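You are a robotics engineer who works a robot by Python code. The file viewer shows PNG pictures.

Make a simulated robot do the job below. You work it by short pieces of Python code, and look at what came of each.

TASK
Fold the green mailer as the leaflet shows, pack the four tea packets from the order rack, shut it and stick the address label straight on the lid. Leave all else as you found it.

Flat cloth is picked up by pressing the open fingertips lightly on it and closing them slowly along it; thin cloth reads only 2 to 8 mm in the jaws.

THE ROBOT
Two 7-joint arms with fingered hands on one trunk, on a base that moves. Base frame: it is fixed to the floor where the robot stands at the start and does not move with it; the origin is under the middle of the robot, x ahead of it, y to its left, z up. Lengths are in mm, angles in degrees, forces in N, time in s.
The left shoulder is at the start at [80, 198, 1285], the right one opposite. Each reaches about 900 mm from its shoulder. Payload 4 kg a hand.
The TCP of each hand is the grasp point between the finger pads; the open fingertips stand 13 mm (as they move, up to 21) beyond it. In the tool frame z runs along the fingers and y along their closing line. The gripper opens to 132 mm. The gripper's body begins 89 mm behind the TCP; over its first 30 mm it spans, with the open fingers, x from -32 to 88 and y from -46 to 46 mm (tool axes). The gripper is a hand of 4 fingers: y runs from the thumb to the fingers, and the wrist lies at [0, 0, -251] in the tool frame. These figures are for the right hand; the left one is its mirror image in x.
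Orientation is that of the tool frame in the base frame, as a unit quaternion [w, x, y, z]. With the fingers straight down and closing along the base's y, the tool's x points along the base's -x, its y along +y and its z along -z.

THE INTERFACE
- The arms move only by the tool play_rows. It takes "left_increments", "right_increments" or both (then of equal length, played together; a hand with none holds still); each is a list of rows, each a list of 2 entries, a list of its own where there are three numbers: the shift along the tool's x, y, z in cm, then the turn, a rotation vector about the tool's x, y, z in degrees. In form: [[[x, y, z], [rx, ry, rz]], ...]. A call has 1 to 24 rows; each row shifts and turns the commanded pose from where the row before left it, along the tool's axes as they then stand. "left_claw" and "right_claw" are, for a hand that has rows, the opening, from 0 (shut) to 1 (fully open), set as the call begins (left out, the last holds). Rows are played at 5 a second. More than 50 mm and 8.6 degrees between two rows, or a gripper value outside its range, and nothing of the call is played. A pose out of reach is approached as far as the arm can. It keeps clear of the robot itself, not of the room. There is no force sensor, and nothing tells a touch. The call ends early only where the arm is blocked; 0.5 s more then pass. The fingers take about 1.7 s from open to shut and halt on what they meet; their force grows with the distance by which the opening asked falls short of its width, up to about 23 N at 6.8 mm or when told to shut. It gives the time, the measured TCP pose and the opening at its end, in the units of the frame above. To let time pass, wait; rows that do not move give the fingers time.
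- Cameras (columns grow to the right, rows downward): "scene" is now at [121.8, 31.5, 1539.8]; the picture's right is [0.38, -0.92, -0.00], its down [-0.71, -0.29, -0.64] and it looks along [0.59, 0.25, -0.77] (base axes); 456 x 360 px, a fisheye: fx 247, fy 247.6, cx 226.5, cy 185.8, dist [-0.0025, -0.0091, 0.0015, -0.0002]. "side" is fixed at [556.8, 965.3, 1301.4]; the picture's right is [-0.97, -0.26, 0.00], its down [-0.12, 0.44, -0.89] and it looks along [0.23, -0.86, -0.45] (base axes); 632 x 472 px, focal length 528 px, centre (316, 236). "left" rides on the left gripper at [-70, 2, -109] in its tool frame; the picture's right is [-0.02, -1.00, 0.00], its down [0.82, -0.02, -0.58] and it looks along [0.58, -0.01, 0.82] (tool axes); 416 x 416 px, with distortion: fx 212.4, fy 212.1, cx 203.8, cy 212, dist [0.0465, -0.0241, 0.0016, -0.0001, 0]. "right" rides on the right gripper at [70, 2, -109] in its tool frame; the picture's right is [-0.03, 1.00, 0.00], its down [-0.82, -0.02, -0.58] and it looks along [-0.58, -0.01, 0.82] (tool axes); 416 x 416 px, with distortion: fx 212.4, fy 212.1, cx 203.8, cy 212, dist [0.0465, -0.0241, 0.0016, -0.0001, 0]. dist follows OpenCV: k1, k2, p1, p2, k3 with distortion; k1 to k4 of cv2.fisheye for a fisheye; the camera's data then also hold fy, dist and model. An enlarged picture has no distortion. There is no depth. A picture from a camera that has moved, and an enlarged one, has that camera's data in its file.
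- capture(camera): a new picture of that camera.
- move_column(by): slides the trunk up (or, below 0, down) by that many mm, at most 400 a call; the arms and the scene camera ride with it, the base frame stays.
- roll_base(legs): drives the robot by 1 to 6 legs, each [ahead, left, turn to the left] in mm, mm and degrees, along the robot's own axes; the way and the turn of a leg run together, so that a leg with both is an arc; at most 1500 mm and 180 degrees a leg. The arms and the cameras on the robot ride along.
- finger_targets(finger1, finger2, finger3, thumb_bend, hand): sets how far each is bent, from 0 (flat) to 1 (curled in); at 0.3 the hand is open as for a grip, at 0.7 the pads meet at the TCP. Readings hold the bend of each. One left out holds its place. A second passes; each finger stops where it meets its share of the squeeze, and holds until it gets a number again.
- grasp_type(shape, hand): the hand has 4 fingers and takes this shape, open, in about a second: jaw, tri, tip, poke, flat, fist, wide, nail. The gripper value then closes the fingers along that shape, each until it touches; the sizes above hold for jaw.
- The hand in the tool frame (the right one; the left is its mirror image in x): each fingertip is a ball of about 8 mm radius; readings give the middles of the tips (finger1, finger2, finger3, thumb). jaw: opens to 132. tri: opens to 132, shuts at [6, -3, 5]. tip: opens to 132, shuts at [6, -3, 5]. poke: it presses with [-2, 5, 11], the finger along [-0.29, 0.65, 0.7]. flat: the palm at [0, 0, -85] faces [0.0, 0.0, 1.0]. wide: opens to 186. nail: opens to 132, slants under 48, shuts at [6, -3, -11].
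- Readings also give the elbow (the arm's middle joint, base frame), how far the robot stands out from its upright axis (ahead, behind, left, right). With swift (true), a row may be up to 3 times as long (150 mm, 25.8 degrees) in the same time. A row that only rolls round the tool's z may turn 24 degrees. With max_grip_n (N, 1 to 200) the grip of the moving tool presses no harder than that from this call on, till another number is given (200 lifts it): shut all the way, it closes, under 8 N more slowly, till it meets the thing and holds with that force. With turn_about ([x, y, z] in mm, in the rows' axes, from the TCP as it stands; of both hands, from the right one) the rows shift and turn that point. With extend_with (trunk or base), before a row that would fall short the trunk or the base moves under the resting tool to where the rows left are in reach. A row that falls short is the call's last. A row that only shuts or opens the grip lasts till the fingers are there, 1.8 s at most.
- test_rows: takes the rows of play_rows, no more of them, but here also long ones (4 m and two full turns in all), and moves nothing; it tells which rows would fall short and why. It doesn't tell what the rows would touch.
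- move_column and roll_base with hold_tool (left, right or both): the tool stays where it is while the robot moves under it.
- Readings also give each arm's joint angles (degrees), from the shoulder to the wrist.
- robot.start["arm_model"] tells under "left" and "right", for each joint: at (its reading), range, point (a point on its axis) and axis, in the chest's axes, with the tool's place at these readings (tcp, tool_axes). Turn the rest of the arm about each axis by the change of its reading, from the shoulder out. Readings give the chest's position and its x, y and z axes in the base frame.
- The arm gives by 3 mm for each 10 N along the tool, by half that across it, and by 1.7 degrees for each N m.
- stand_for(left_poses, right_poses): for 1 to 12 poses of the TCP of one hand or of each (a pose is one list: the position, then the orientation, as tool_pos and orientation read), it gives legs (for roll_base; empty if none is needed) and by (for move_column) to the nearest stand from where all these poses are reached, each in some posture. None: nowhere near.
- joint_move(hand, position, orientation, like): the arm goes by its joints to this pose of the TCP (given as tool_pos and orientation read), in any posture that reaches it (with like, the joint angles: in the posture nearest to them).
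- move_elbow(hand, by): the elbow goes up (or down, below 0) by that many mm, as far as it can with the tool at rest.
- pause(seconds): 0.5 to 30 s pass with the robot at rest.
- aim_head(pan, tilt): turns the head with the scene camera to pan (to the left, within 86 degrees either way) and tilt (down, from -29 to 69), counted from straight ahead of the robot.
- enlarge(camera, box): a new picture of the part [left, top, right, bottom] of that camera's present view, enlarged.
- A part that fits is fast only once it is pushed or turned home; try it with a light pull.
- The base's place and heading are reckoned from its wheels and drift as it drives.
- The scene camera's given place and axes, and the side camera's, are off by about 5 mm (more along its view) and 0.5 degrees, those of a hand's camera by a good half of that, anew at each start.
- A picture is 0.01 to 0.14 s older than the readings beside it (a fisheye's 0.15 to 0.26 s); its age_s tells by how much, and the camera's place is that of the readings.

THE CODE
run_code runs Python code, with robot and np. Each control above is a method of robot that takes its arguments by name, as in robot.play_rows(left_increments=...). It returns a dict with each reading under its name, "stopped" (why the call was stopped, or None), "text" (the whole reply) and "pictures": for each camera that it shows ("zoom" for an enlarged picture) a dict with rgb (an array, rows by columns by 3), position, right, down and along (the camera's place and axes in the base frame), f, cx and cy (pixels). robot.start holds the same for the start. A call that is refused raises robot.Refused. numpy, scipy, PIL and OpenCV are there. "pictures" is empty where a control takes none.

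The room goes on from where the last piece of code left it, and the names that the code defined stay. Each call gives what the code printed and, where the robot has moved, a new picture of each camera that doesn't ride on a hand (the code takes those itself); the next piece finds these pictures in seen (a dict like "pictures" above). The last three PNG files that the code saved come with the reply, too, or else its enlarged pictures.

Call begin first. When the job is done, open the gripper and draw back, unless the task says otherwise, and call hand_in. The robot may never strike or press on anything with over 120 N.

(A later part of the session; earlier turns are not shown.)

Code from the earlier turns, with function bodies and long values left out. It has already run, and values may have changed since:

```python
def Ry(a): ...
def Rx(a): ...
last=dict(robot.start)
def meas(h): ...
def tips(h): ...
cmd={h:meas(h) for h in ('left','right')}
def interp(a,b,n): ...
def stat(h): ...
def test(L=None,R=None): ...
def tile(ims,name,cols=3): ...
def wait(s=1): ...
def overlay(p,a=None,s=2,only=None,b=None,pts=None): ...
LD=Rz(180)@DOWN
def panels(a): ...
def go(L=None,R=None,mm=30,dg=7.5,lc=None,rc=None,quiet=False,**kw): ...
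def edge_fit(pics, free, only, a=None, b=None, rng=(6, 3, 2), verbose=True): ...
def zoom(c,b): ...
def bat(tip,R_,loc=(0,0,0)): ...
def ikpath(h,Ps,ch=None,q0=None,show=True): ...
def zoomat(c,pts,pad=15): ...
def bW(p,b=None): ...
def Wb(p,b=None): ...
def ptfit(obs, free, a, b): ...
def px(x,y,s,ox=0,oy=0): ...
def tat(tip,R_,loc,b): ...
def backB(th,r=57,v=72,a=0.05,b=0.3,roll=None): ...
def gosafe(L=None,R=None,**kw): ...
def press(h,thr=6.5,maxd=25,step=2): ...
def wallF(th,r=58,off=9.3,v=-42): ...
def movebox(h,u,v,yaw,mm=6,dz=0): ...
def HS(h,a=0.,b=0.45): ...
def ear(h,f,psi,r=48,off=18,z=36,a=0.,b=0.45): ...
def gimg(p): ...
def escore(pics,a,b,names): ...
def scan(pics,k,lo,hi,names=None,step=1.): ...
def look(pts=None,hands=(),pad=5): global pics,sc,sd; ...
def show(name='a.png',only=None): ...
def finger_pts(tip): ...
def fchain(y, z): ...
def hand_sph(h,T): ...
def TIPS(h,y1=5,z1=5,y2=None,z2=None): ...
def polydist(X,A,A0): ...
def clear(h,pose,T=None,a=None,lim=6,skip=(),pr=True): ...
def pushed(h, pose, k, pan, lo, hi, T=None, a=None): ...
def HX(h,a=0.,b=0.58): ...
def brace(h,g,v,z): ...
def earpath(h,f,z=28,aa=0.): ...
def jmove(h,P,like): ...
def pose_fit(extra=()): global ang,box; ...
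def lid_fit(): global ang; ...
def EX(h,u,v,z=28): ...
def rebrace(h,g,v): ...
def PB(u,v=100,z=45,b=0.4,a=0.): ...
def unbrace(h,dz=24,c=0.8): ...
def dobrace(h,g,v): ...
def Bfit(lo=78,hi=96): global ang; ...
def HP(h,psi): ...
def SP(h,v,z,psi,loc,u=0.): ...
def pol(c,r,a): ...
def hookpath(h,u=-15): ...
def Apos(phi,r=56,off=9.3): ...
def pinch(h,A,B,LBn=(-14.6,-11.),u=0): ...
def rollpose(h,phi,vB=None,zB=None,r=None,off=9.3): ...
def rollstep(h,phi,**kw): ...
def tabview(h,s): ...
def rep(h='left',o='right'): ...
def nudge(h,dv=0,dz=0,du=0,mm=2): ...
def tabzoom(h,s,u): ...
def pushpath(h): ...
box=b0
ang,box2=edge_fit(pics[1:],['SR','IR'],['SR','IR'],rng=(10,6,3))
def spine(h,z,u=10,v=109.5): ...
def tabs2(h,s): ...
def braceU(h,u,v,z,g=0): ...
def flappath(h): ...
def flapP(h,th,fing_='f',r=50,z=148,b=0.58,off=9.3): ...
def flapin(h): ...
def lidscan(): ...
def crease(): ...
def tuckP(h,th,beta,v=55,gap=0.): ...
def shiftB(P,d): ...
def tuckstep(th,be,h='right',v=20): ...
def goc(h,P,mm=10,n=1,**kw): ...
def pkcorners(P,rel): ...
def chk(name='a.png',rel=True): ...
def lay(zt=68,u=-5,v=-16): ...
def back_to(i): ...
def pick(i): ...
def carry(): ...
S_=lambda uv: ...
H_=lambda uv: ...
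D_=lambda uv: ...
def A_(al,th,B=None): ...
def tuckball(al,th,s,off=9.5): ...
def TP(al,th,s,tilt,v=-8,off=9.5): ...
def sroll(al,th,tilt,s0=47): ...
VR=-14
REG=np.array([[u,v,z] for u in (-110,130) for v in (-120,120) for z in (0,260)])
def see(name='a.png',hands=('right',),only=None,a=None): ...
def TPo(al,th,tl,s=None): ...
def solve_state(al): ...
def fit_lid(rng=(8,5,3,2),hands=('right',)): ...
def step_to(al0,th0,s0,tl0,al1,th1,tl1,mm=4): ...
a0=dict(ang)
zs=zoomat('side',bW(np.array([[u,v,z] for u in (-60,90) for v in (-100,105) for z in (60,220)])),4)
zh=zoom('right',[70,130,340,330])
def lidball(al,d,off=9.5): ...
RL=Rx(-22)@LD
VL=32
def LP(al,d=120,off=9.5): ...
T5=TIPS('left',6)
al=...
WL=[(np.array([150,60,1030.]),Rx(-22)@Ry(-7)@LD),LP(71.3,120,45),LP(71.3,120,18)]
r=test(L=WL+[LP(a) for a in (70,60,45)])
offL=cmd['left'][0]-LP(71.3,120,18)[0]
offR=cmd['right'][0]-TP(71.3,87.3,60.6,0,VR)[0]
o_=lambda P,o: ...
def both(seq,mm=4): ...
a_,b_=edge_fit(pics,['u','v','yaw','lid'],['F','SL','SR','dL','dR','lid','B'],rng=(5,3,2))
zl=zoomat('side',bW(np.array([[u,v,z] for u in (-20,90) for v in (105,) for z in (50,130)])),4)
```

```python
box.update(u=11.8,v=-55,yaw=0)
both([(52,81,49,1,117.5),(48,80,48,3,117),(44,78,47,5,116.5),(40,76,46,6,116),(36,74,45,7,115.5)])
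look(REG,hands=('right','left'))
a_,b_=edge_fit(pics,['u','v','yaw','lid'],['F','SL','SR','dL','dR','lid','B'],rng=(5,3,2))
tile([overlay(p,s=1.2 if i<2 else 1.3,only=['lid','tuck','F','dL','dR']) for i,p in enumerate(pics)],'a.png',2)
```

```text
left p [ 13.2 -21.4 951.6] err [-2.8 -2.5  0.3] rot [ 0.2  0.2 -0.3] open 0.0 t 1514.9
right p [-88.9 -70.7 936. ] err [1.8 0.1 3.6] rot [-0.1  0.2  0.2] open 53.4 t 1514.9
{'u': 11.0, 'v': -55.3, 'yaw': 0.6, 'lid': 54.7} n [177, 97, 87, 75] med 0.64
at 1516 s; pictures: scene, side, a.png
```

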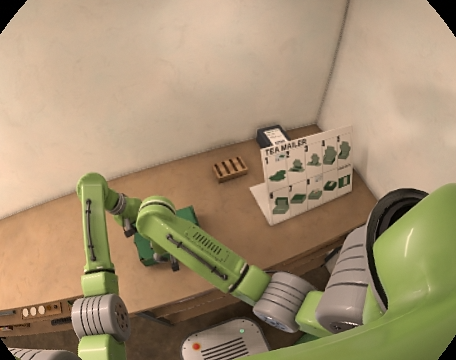

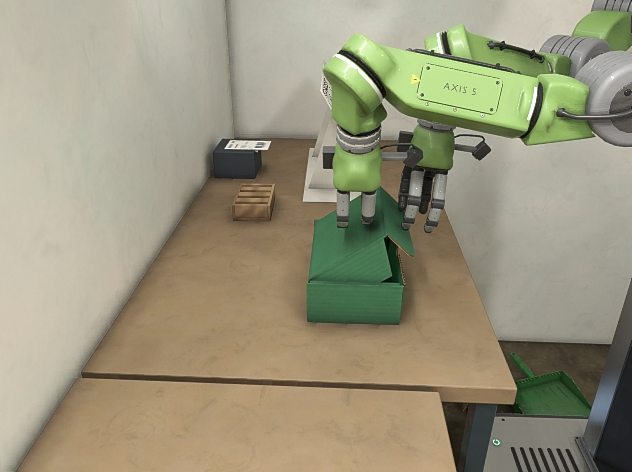

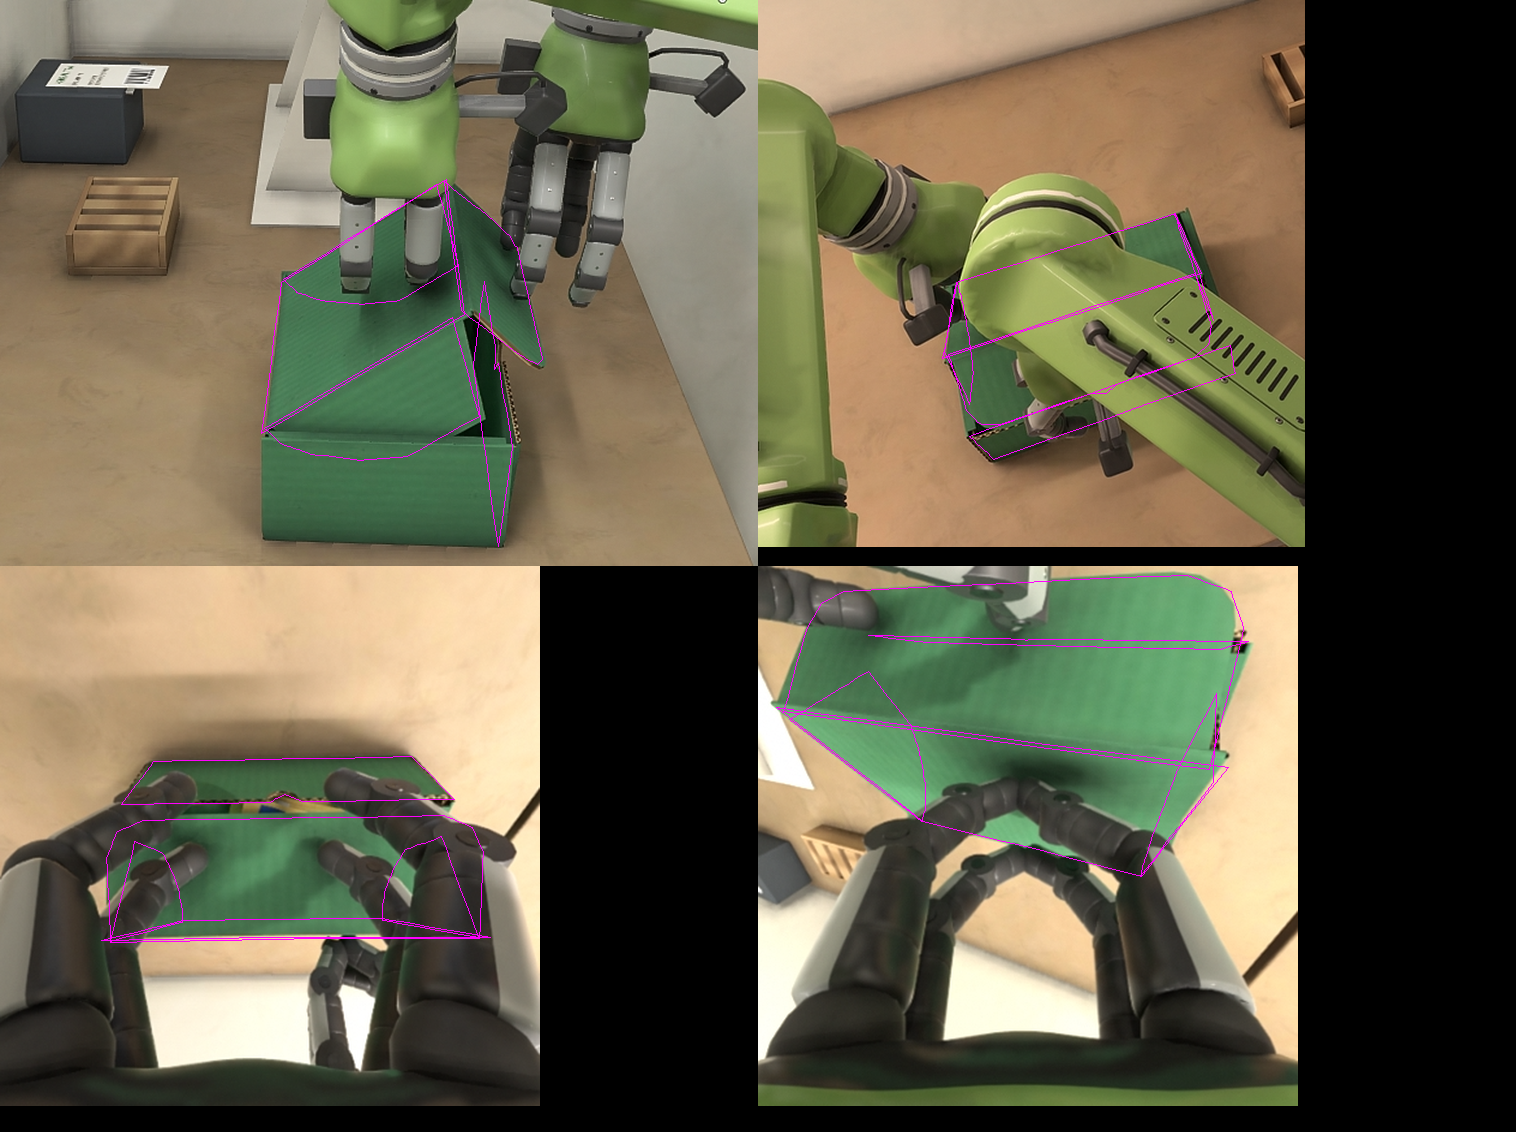

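```python
box.update(u=11.4,v=-55.2,yaw=0.3)
go(R=[shiftB(cmd['right'],[-10,0,10]),shiftB(cmd['right'],[-38,0,16])],mm=6,quiet=True)
ang.update(tuck=66)
go(L=[o_(LP(a,115-(36-a)*0.14,10.5),offL) for a in (32,28,24,20,16,12)],mm=4,dg=2); wait(0.8)
ang.update(A_(12,66)); look(REG,hands=('right',))
a_,b_=edge_fit(pics,['u','v','yaw','lid','tuck'],['F','SL','SR','dL','dR','lid','B','tuck'],rng=(5,3,2))
ims=[overlay(p,s=1.2 if i<2 else 1.3,only=['lid','tuck','F']) for i,p in enumerate(pics)]
tile(ims,'a.png',2)
```

```text
left p [ -6.3 -20.7 909.5] err [-2.5 -1.5  1.3] rot [ 0.1  0.3 -0.1] open 0.0 t 1521.2
{'u': 9.4, 'v': -57.1, 'yaw': 0.8, 'lid': 79.0, 'tuck': 65.3} n [199, 74, 70] med 0.57
at 1522 s; pictures: scene, side, a.png
```

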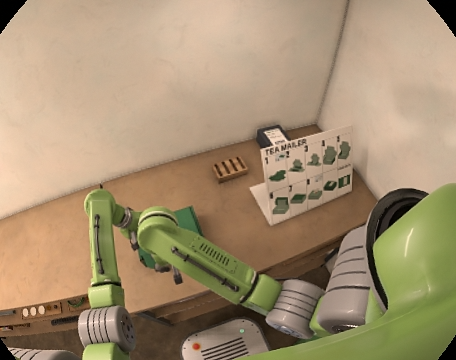

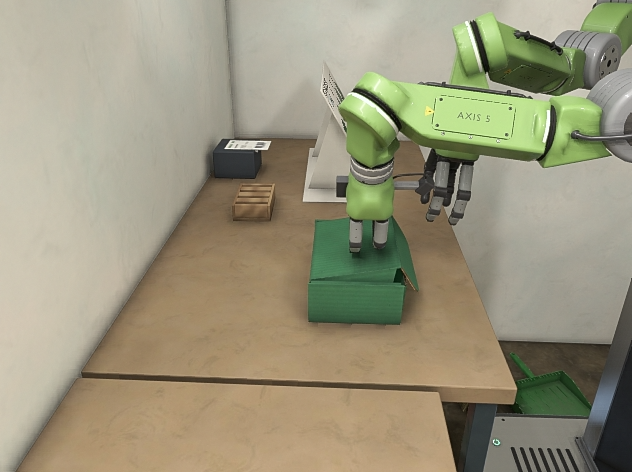

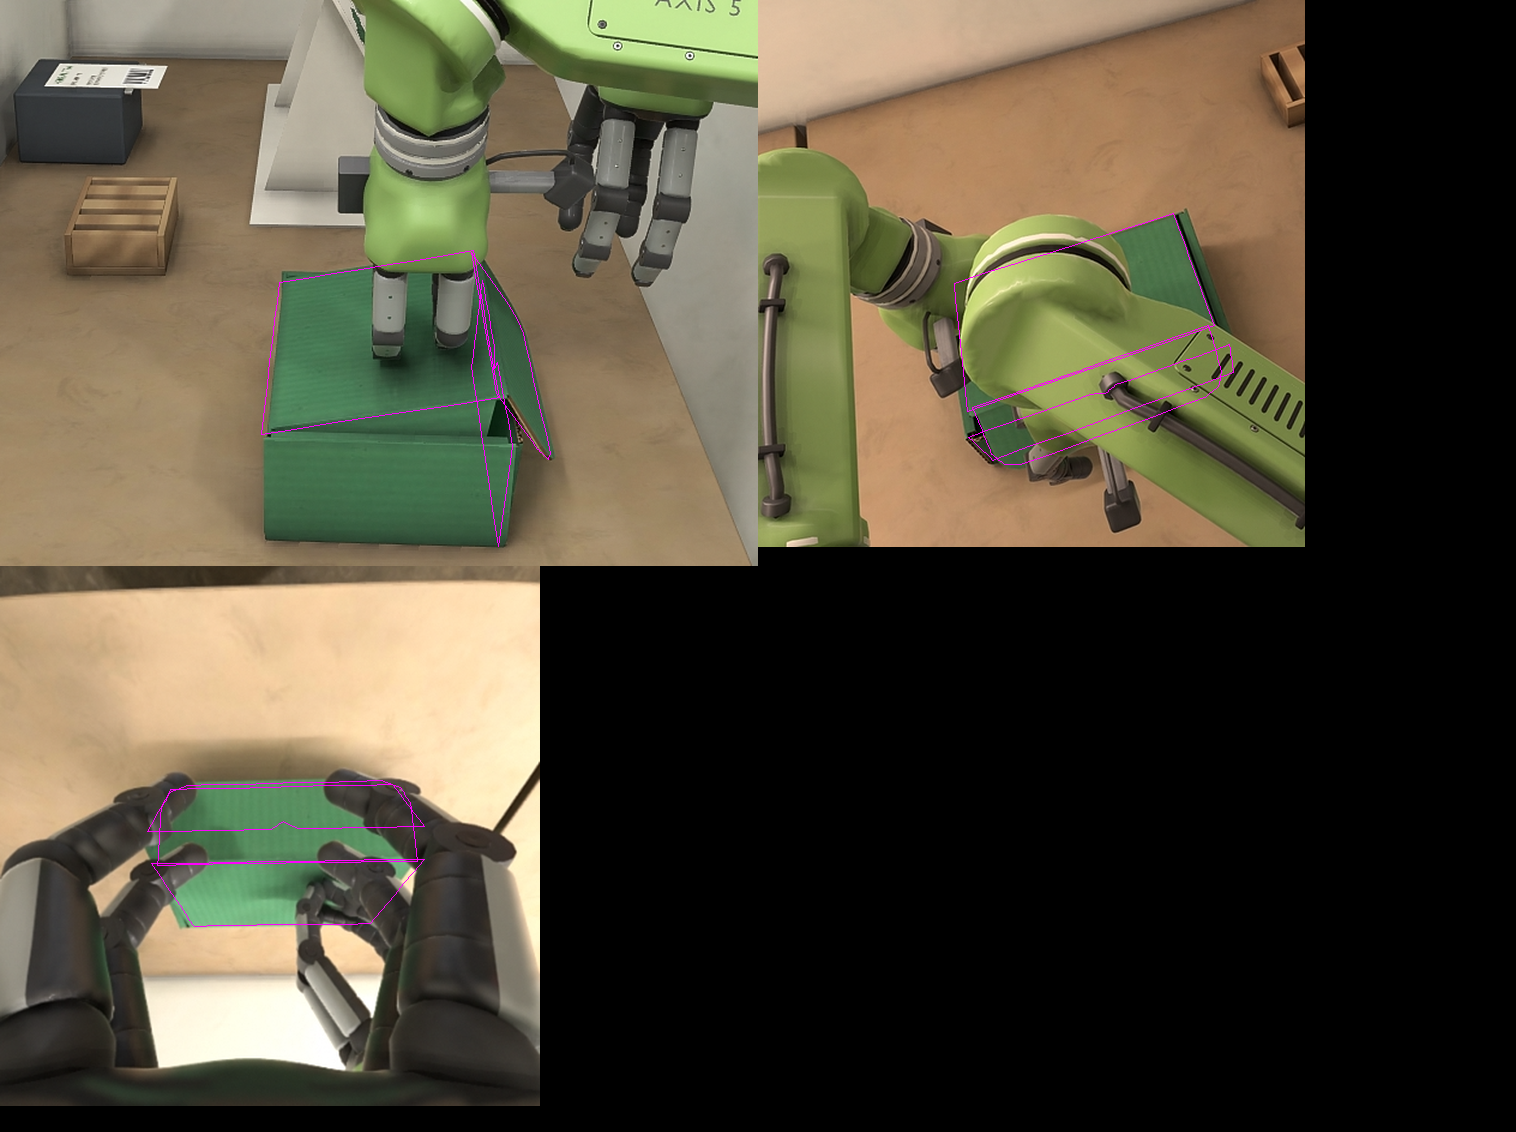

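```python
box.update(u=10,v=-56.5,yaw=0.7)
go(L=[o_(LP(a,115-(36-a)*0.14,10.5),offL) for a in (18,24,30,36,42,48,54,62)],mm=8,dg=2); wait(0.8)
look(REG,hands=('right','left'))
best=None
for a0 in (35,40,45,50):
    a_,b_=edge_fit(pics,['u','v','yaw','lid','tuck'],['F','SL','SR','dL','dR','lid','B','tuck'],a=A_(a0,65),rng=(8,5,3,2))
tile([overlay(p,a=a_,b=b_,s=1.2 if i<2 else 1.3,only=['lid','tuck','F']) for i,p in enumerate(pics)],'a.png',2)
```

```text
left p [ 53.3 -21.9 984.3] err [-0.9 -2.  -0.8] rot [0.1 0.4 0. ] open 0.0 t 1525.7
{'u': 9.6, 'v': -55.9, 'yaw': 0.9, 'lid': 56.9, 'tuck': 64.5} n [226, 127, 88, 103] med 0.6
{'u': 9.6, 'v': -55.9, 'yaw': 0.9, 'lid': 56.9, 'tuck': 64.5} n [224, 124, 89, 104] med 0.61
{'u': 9.6, 'v': -55.7, 'yaw': 0.8, 'lid': 49.9, 'tuck': 65.4} n [192, 117, 36, 78] med 0.58
{'u': 9.6, 'v': -55.9, 'yaw': 0.8, 'lid': 39.9, 'tuck': 59.6} n [175, 113, 51, 73] med 0.59
at 1527 s; pictures: scene, side, a.png
```

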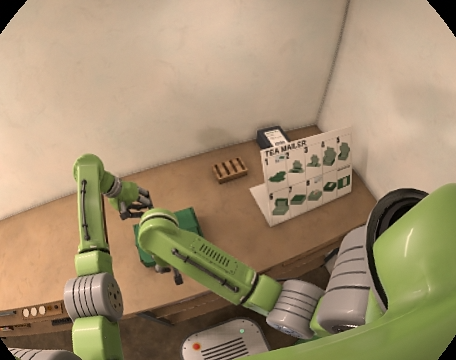

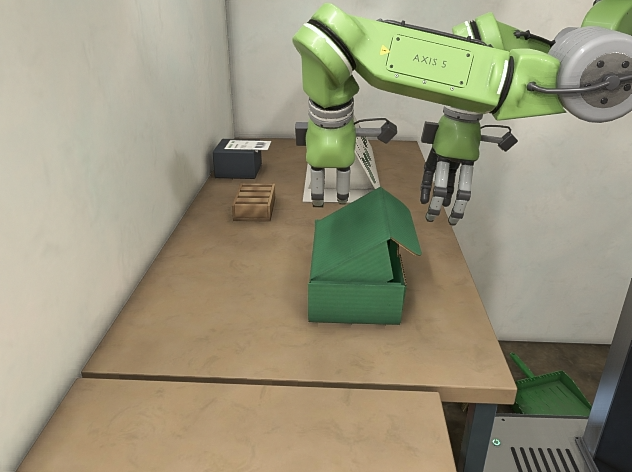

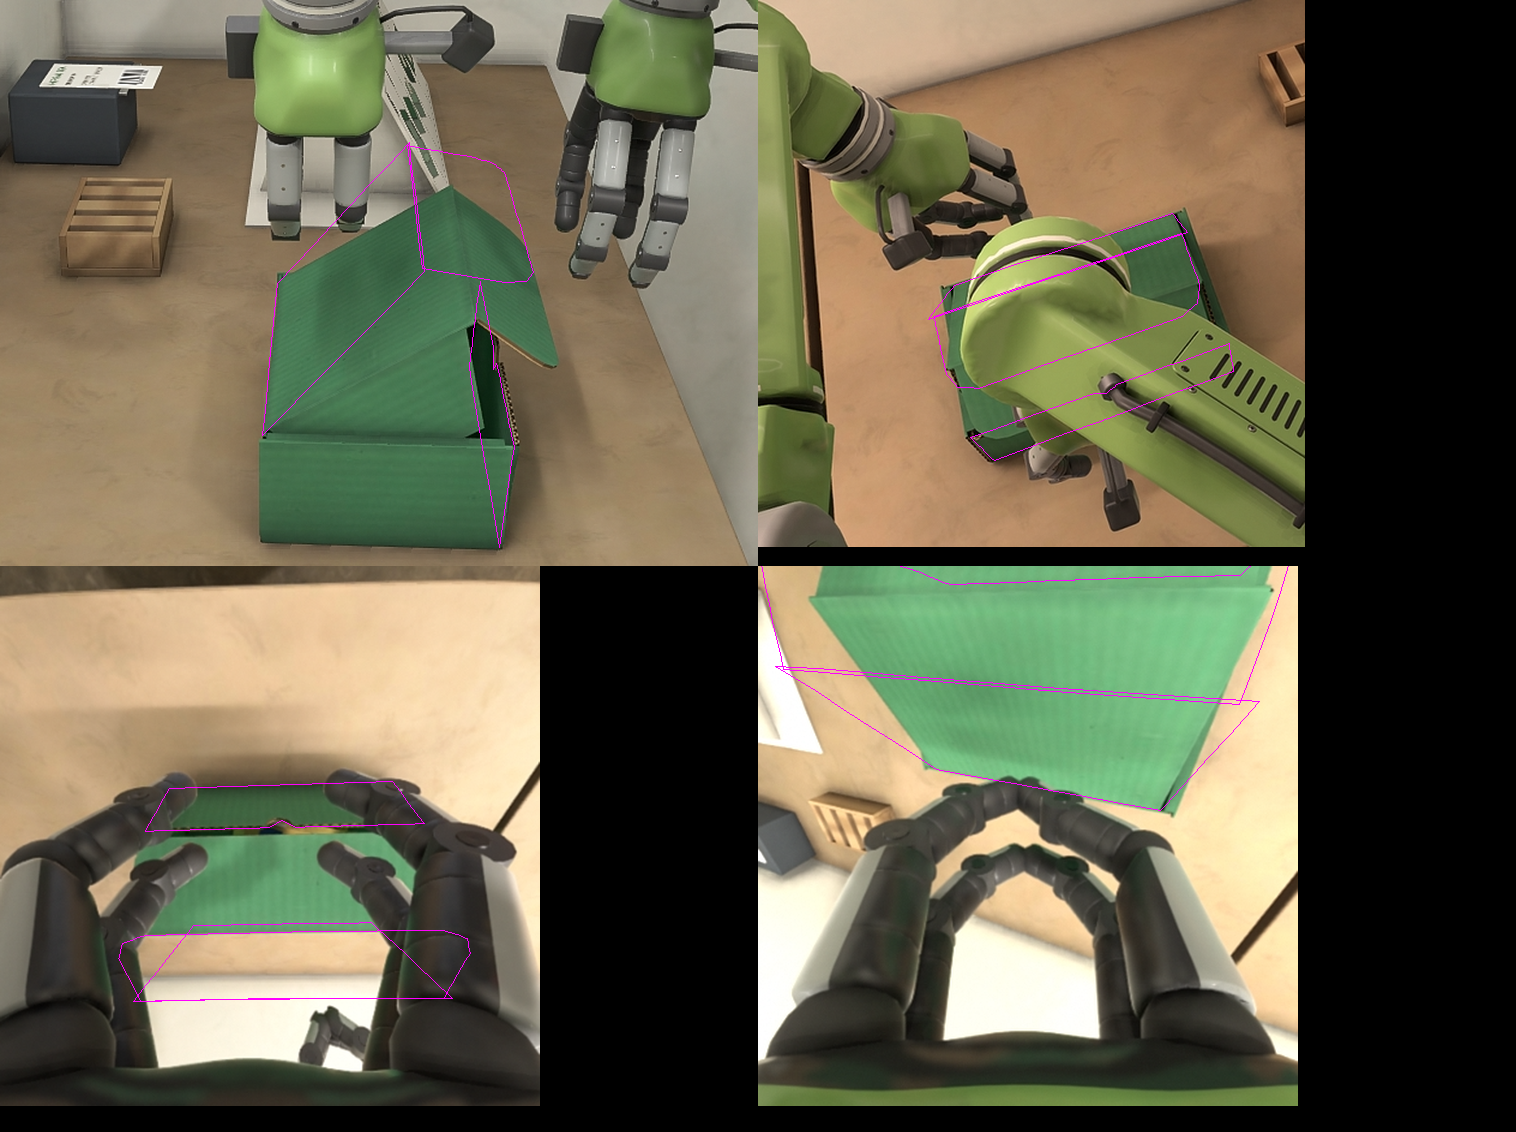

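```python
box.update(u=9.6,v=-55.9,yaw=0.9); ang.update(A_(33.5,64.5))
RB=Rx(-24)@LD
def LBk(u,z=42,v=2): return bat([u,v,z],RB,[-18,0,5])
T36=TIPS('left',35.5)
for u in (92,85,83): clear('left',LBk(u),T36,lim=25)
WL=[LBk(96,150,10),LBk(94,80),LBk(92,42)]
cur=cmd['left']
for P in WL:
    for Q in interp(cur,P,3): clear('left',Q,T36,lim=12)
    cur=P
r=test(L=WL)
if 'every row' in r['text']:
    go(L=WL[:2],mm=18,lc=0.42,quiet=True); goc('left',WL[2],mm=8); wait(0.5)
    look(REG,hands=('right','left'))
    a_,b_=edge_fit(pics,['u','v','yaw','lid','tuck'],['F','SL','SR','dL','dR','lid','B','tuck'],rng=(4,3,2))
    clear('left',meas('left'),lim=15)
    tile([overlay(p,s=1.2 if i<2 else 1.3,only=['lid','tuck','F']) for i,p in enumerate(pics)],'a.png',2)
```

```text
B 7.5 f4prox [73. 75. 68.] [-1.  0.  0.]; lid 7.5 f4prox [73. 75. 69.] [-1.   0.  -0.1]; dL 24.2 f4prox [ 71. 103.  71.] [-0.6  0.8  0.1]; table 22.1 f3distTIP 
  base 22.1 f4distTIP [73. 34. -1.] [-0.4  0.  -0.9]; B 0.5 f4prox [73. 75. 68.] [-1. -0.  0.]; lid 0.6 f4prox [73. 75. 69.] [-1.  -0.  -0.2]; dL 20.4 f4prox [ 71. 103.  71.] [-0.5  0.9  0.1]; table 22.1 f3distTIP 
  base 21.4 f4distTIP [73. 34. -1.] [-0.3  0.  -0.9]; B -1.5 f4prox [73. 75. 68.] [-1. -0.  0.]; lid -1.3 f4prox [73. 75. 69.] [-1.  -0.  -0.2]; dL 19.6 f4prox [ 71. 103.  71.] [-0.4  0.9  0.1]; IL 24.9 f4prox [ 69. 109.  63.] [-0.4  0.9  0. ]; table 22.1 f3distTIP 
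  
  
  
  
  
  B 11.0 f4dist [73. 51. 69.] [-1.   0.  -0.1]; lid 10.9 f4dist [73. 51. 69.] [-1.  -0.  -0.1]
  B 9.7 f4mid [73. 63. 69.] [-1.   0.  -0.1]; lid 9.7 f4mid [73. 63. 69.] [-1.   0.  -0.1]
  B 8.6 f4mid [73. 70. 69.] [-1. -0.  0.]; lid 8.6 f4mid [73. 70. 69.] [-1.  0.  0.]
  B 7.5 f4prox [73. 75. 68.] [-1.  0.  0.]; lid 7.5 f4prox [73. 75. 69.] [-1.   0.  -0.1]
every row is in reach
left fingertips at the last pose, as now bent (base frame): [[779.0, 205.0, 848.0], [813.0, 217.0, 846.0], [811.0, 225.0, 843.0], [776.0, 214.0, 844.0]]
left at [118.2 -50.2 850. ] resid [-1.3 -0.   0.9]
{'u': 9.3, 'v': -55.1, 'yaw': 0.7, 'lid': 57.0, 'tuck': 64.7} n [213, 129, 76, 57] med 0.45
  B 4.8 f4prox [73. 75. 68.] [-1.  0.  0.]; lid 4.8 f4prox [73. 75. 69.] [-1.  -0.   0.1]
at 1532 s; pictures: scene, side, a.png
```

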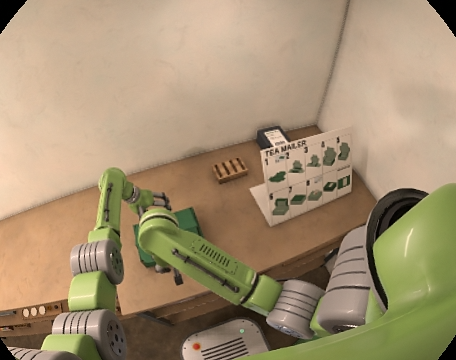

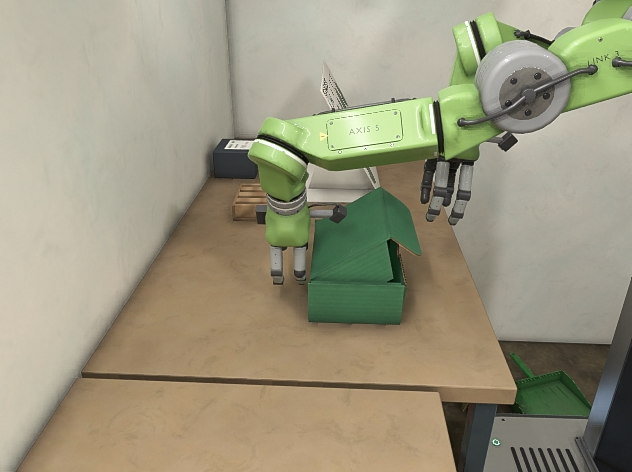

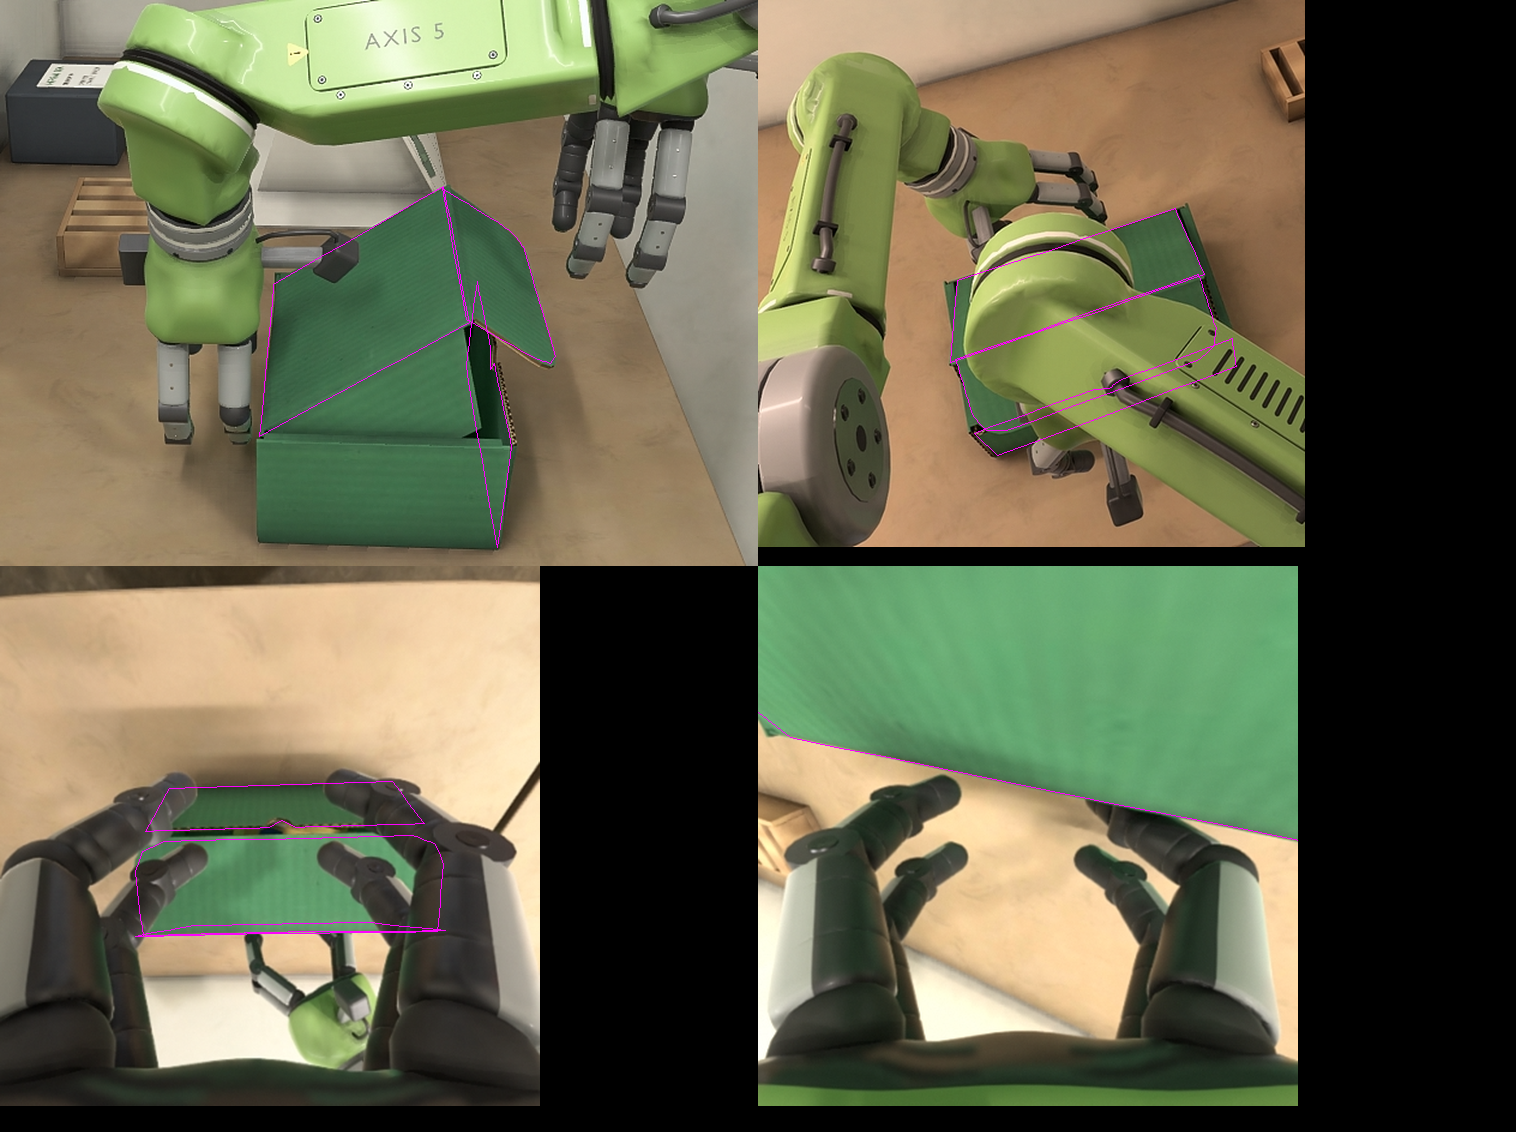

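```python
box.update(u=9.4,v=-55.4,yaw=0.8)
go(L=[shiftB(cmd['left'],[-5.5,0,0])],mm=3,quiet=True)
Pr=TP(33.5,64.5,46,13,VR,off=15)
r=test(R=[Pr,TP(34,104,26,15,VR),TP(22,104,24,15,VR)])
goc('right',Pr,mm=10,dg=3)
offR=cmd['right'][0]-meas('right')[0]; print(offR)
seq=[(33.5,64.5,45,13),(33.5,72,41,13),(33.5,80,37,14),(34,88,33,15)]
go(R=[o_(TP(a,t,s,tl,VR),offR) for a,t,s,tl in seq],mm=3,dg=2); wait(0.8); stat('left')
ang.update(A_(33,86))
def fit2(free=('u','v','yaw','lid','tuck'),rng=(8,5,3,2),hands=('right','left')):
    look(REG,hands=hands)
    a_,b_=edge_fit(pics,list(free),['F','SL','SR','lid','B','tuck'],rng=rng); ang.update(a_); box.update(b_)
    al=180-ang['B']-ang['lid']; print('alpha',round(al,1),'state from tips',solve_state(al),'tip',tuckball(al,ang['tuck'],30)[1])
    zs=zoomat('side',bW(np.array([[u,v,z] for u in (-110,0) for v in (0,115) for z in (50,160)])),4)
    tile([overlay(p,s=1.2 if i<2 else 1.3,only=['lid','tuck','F']) for i,p in enumerate([pics[0],zs,pics[2],pics[-1]])],'a.png',2)
fit2(); print(last['right_fingertips'],last['left_fingertips'])
```

```text
every row is in reach
right fingertips at the last pose, as now bent (base frame): [[586.0, 186.0, 895.0], [620.0, 195.0, 905.0], [636.0, 127.0, 905.0], [603.0, 118.0, 895.0]]
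right at [-99.4 -69.8 938.9] resid [0.8 1.1 0.4]
[-2.8 -1.2 -3.3]
right p [-80.5 -71.3 929. ] err [1.3 0.5 3.3] rot [-0.2  0.2  0.3] open 53.3 t 1537.0
left p [112.8 -49.8 849.3] err [-1.5 -1.6 -0.4] rot [ 0.2  0.1 -0.3] open 56.0 t 1537.8
{'u': 13.6, 'v': -56.7, 'yaw': 1.9, 'lid': 56.9, 'tuck': 83.1} n [98, 109, 106, 41] med 0.88
alpha 33.5 state from tips [79.4 36.3] tip [-86.1   0.   96.4]
[[18.3, 34.9, 5.8], [-18.1, 35.1, 4.7], [-18.2, -35.2, 4.4], [17.2, -35.1, 5.9]] [[-18.0, 35.9, 5.7], [18.0, 35.7, 5.3], [18.0, -35.2, 4.5], [-17.6, -36.2, 4.6]]
at 1538 s; pictures: scene, side, a.png
```

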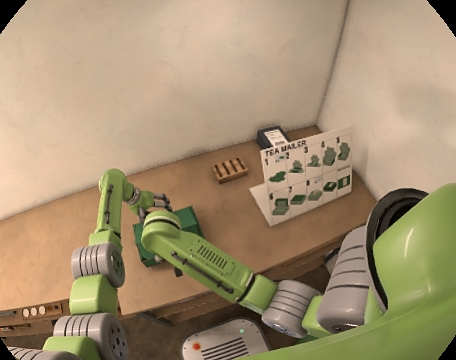

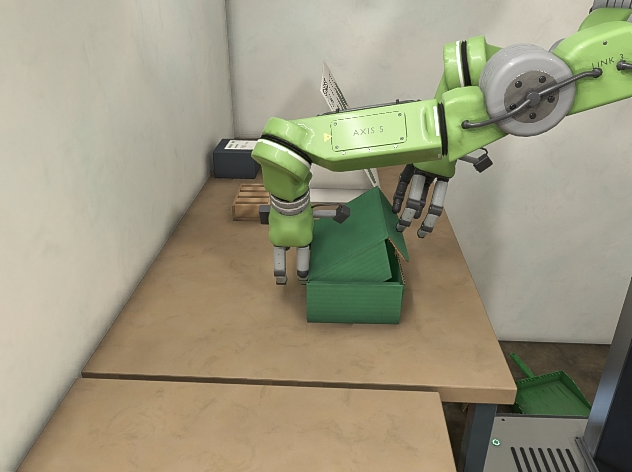

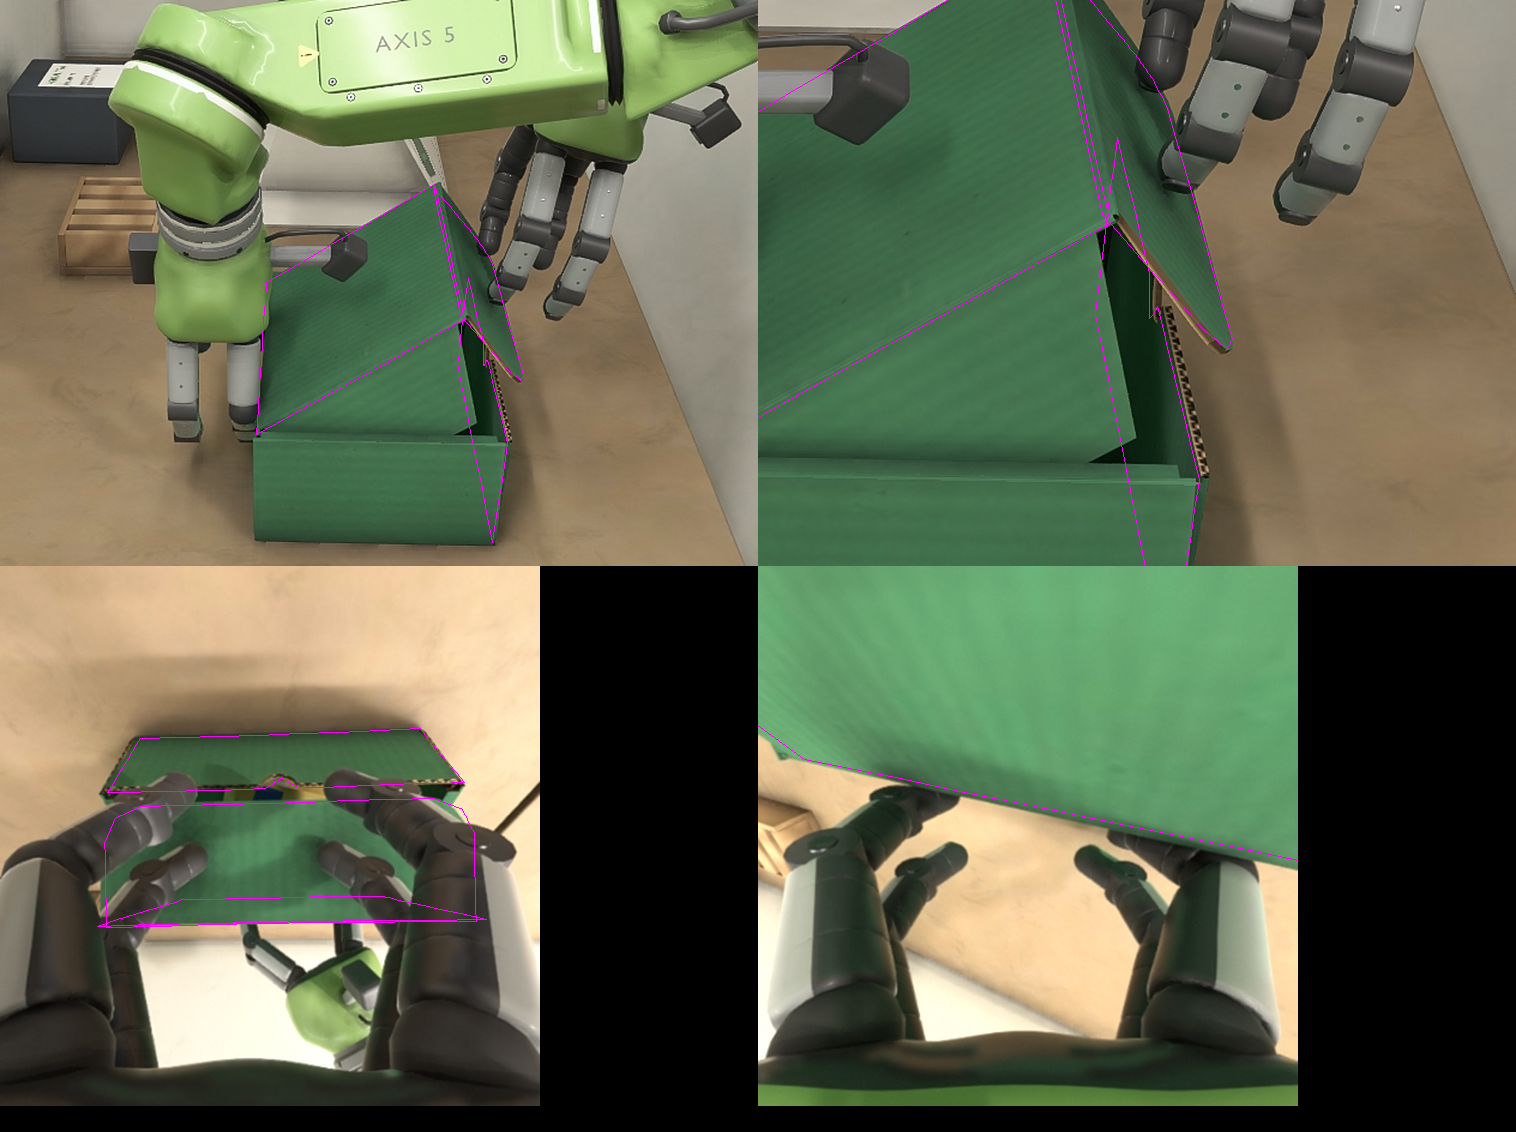

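```python
offR=cmd['right'][0]-TP(33.5,83,36,15,VR)[0]; print(offR)
seq=[(33.5,89,34.5,15),(33.5,95,33,15),(33.5,100,32,15),(33.5,105,31,15)]
go(R=[o_(TP(a,t,s,tl,VR),offR) for a,t,s,tl in seq],mm=2.5,dg=2); wait(0.8); stat('left')
ang.update(A_(33,102))
fit2(); print(last['right_fingertips'],last['left_fingertips'])
```

```text
[-3.1  2.  -2.1]
right p [-68.8 -71.6 924.1] err [ 1.  -0.2  3.2] rot [-0.3  0.1 -0.1] open 53.6 t 1539.8
left p [113.2 -49.5 849.7] err [-1.1 -1.4 -0. ] rot [ 0.  -0.  -0.2] open 55.2 t 1540.6
{'u': 14.3, 'v': -56.2, 'yaw': 2.2, 'lid': 56.3, 'tuck': 99.4} n [91, 119, 109, 40] med 0.81
alpha 34.1 state from tips [99.3 32.4] tip [-70.    0.   88.2]
[[18.3, 34.9, 5.8], [-18.1, 35.1, 4.7], [-18.2, -35.2, 4.4], [17.2, -35.1, 5.9]] [[-18.6, 36.0, 5.9], [18.0, 35.7, 5.3], [18.0, -35.2, 4.5], [-17.6, -36.2, 4.6]]
at 1541 s; pictures: scene, side, a.png
```

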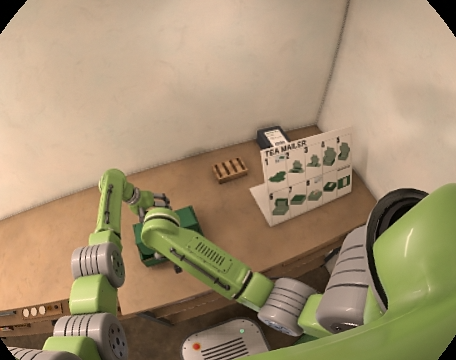

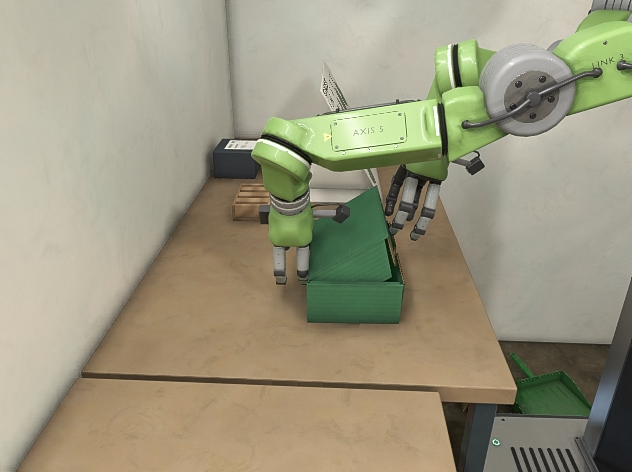

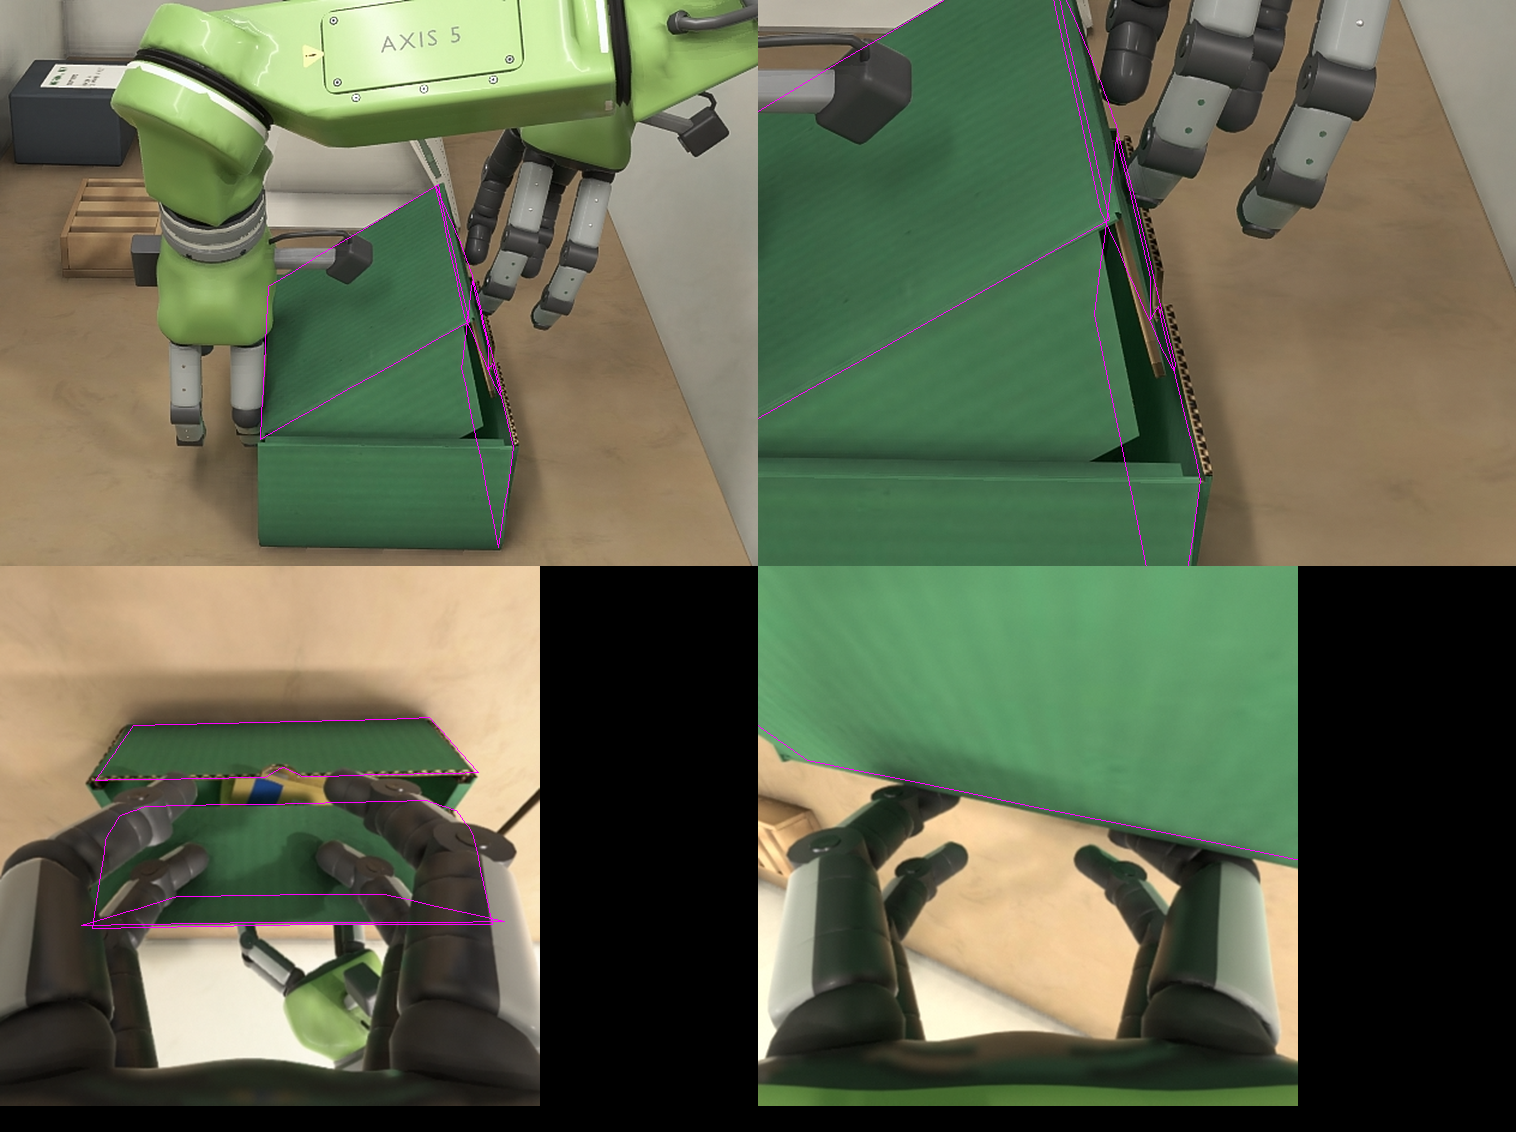

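```python
offR=cmd['right'][0]-TP(34.1,99.3,32.4,15,VR)[0]; print(offR)
seq=[(31,100,32,15),(28,100,31.5,15),(25.5,100,31,15),(23,100,30.5,15)]
clear('right',TP(23,100,30.5,15,VR),a=A_(23,100),lim=15)
go(R=[o_(TP(a,t,s,tl,VR),offR) for a,t,s,tl in seq],mm=2.5,dg=2); wait(0.8); stat('left')
ang.update(A_(24,102))
fit2(); print(last['right_fingertips'],last['left_fingertips'])
```

```text
[-1.3  2.  -4.1]
  lid 10.8 f3mid [-57. -67. 124.] [1.  0.  0.2]; tuck -1.0 f2distTIP [-64.  21.  95.] [ 1.  -0.  -0.2]
right p [-75.4 -71.4 897.8] err [1.3 0.2 2.8] rot [-0.2  0.1 -0.1] open 53.4 t 1543.7
left p [113.1 -49.6 849.5] err [-1.2 -1.5 -0.2] rot [ 0.1  0.1 -0.1] open 55.3 t 1544.5
{'u': 14.8, 'v': -57.2, 'yaw': 2.1, 'lid': 66.6, 'tuck': 93.1} n [90, 140, 98, 43] med 0.81
alpha 23.8 state from tips [99.9 34.6] tip [-78.    0.   64.5]
[[18.3, 34.9, 5.8], [-17.6, 36.5, 5.1], [-17.8, -36.4, 5.3], [17.2, -35.1, 5.9]] [[-17.5, 36.2, 5.9], [18.0, 35.7, 5.3], [18.0, -35.2, 4.5], [-18.0, -36.0, 5.3]]
at 1544 s; pictures: scene, side, a.png
```

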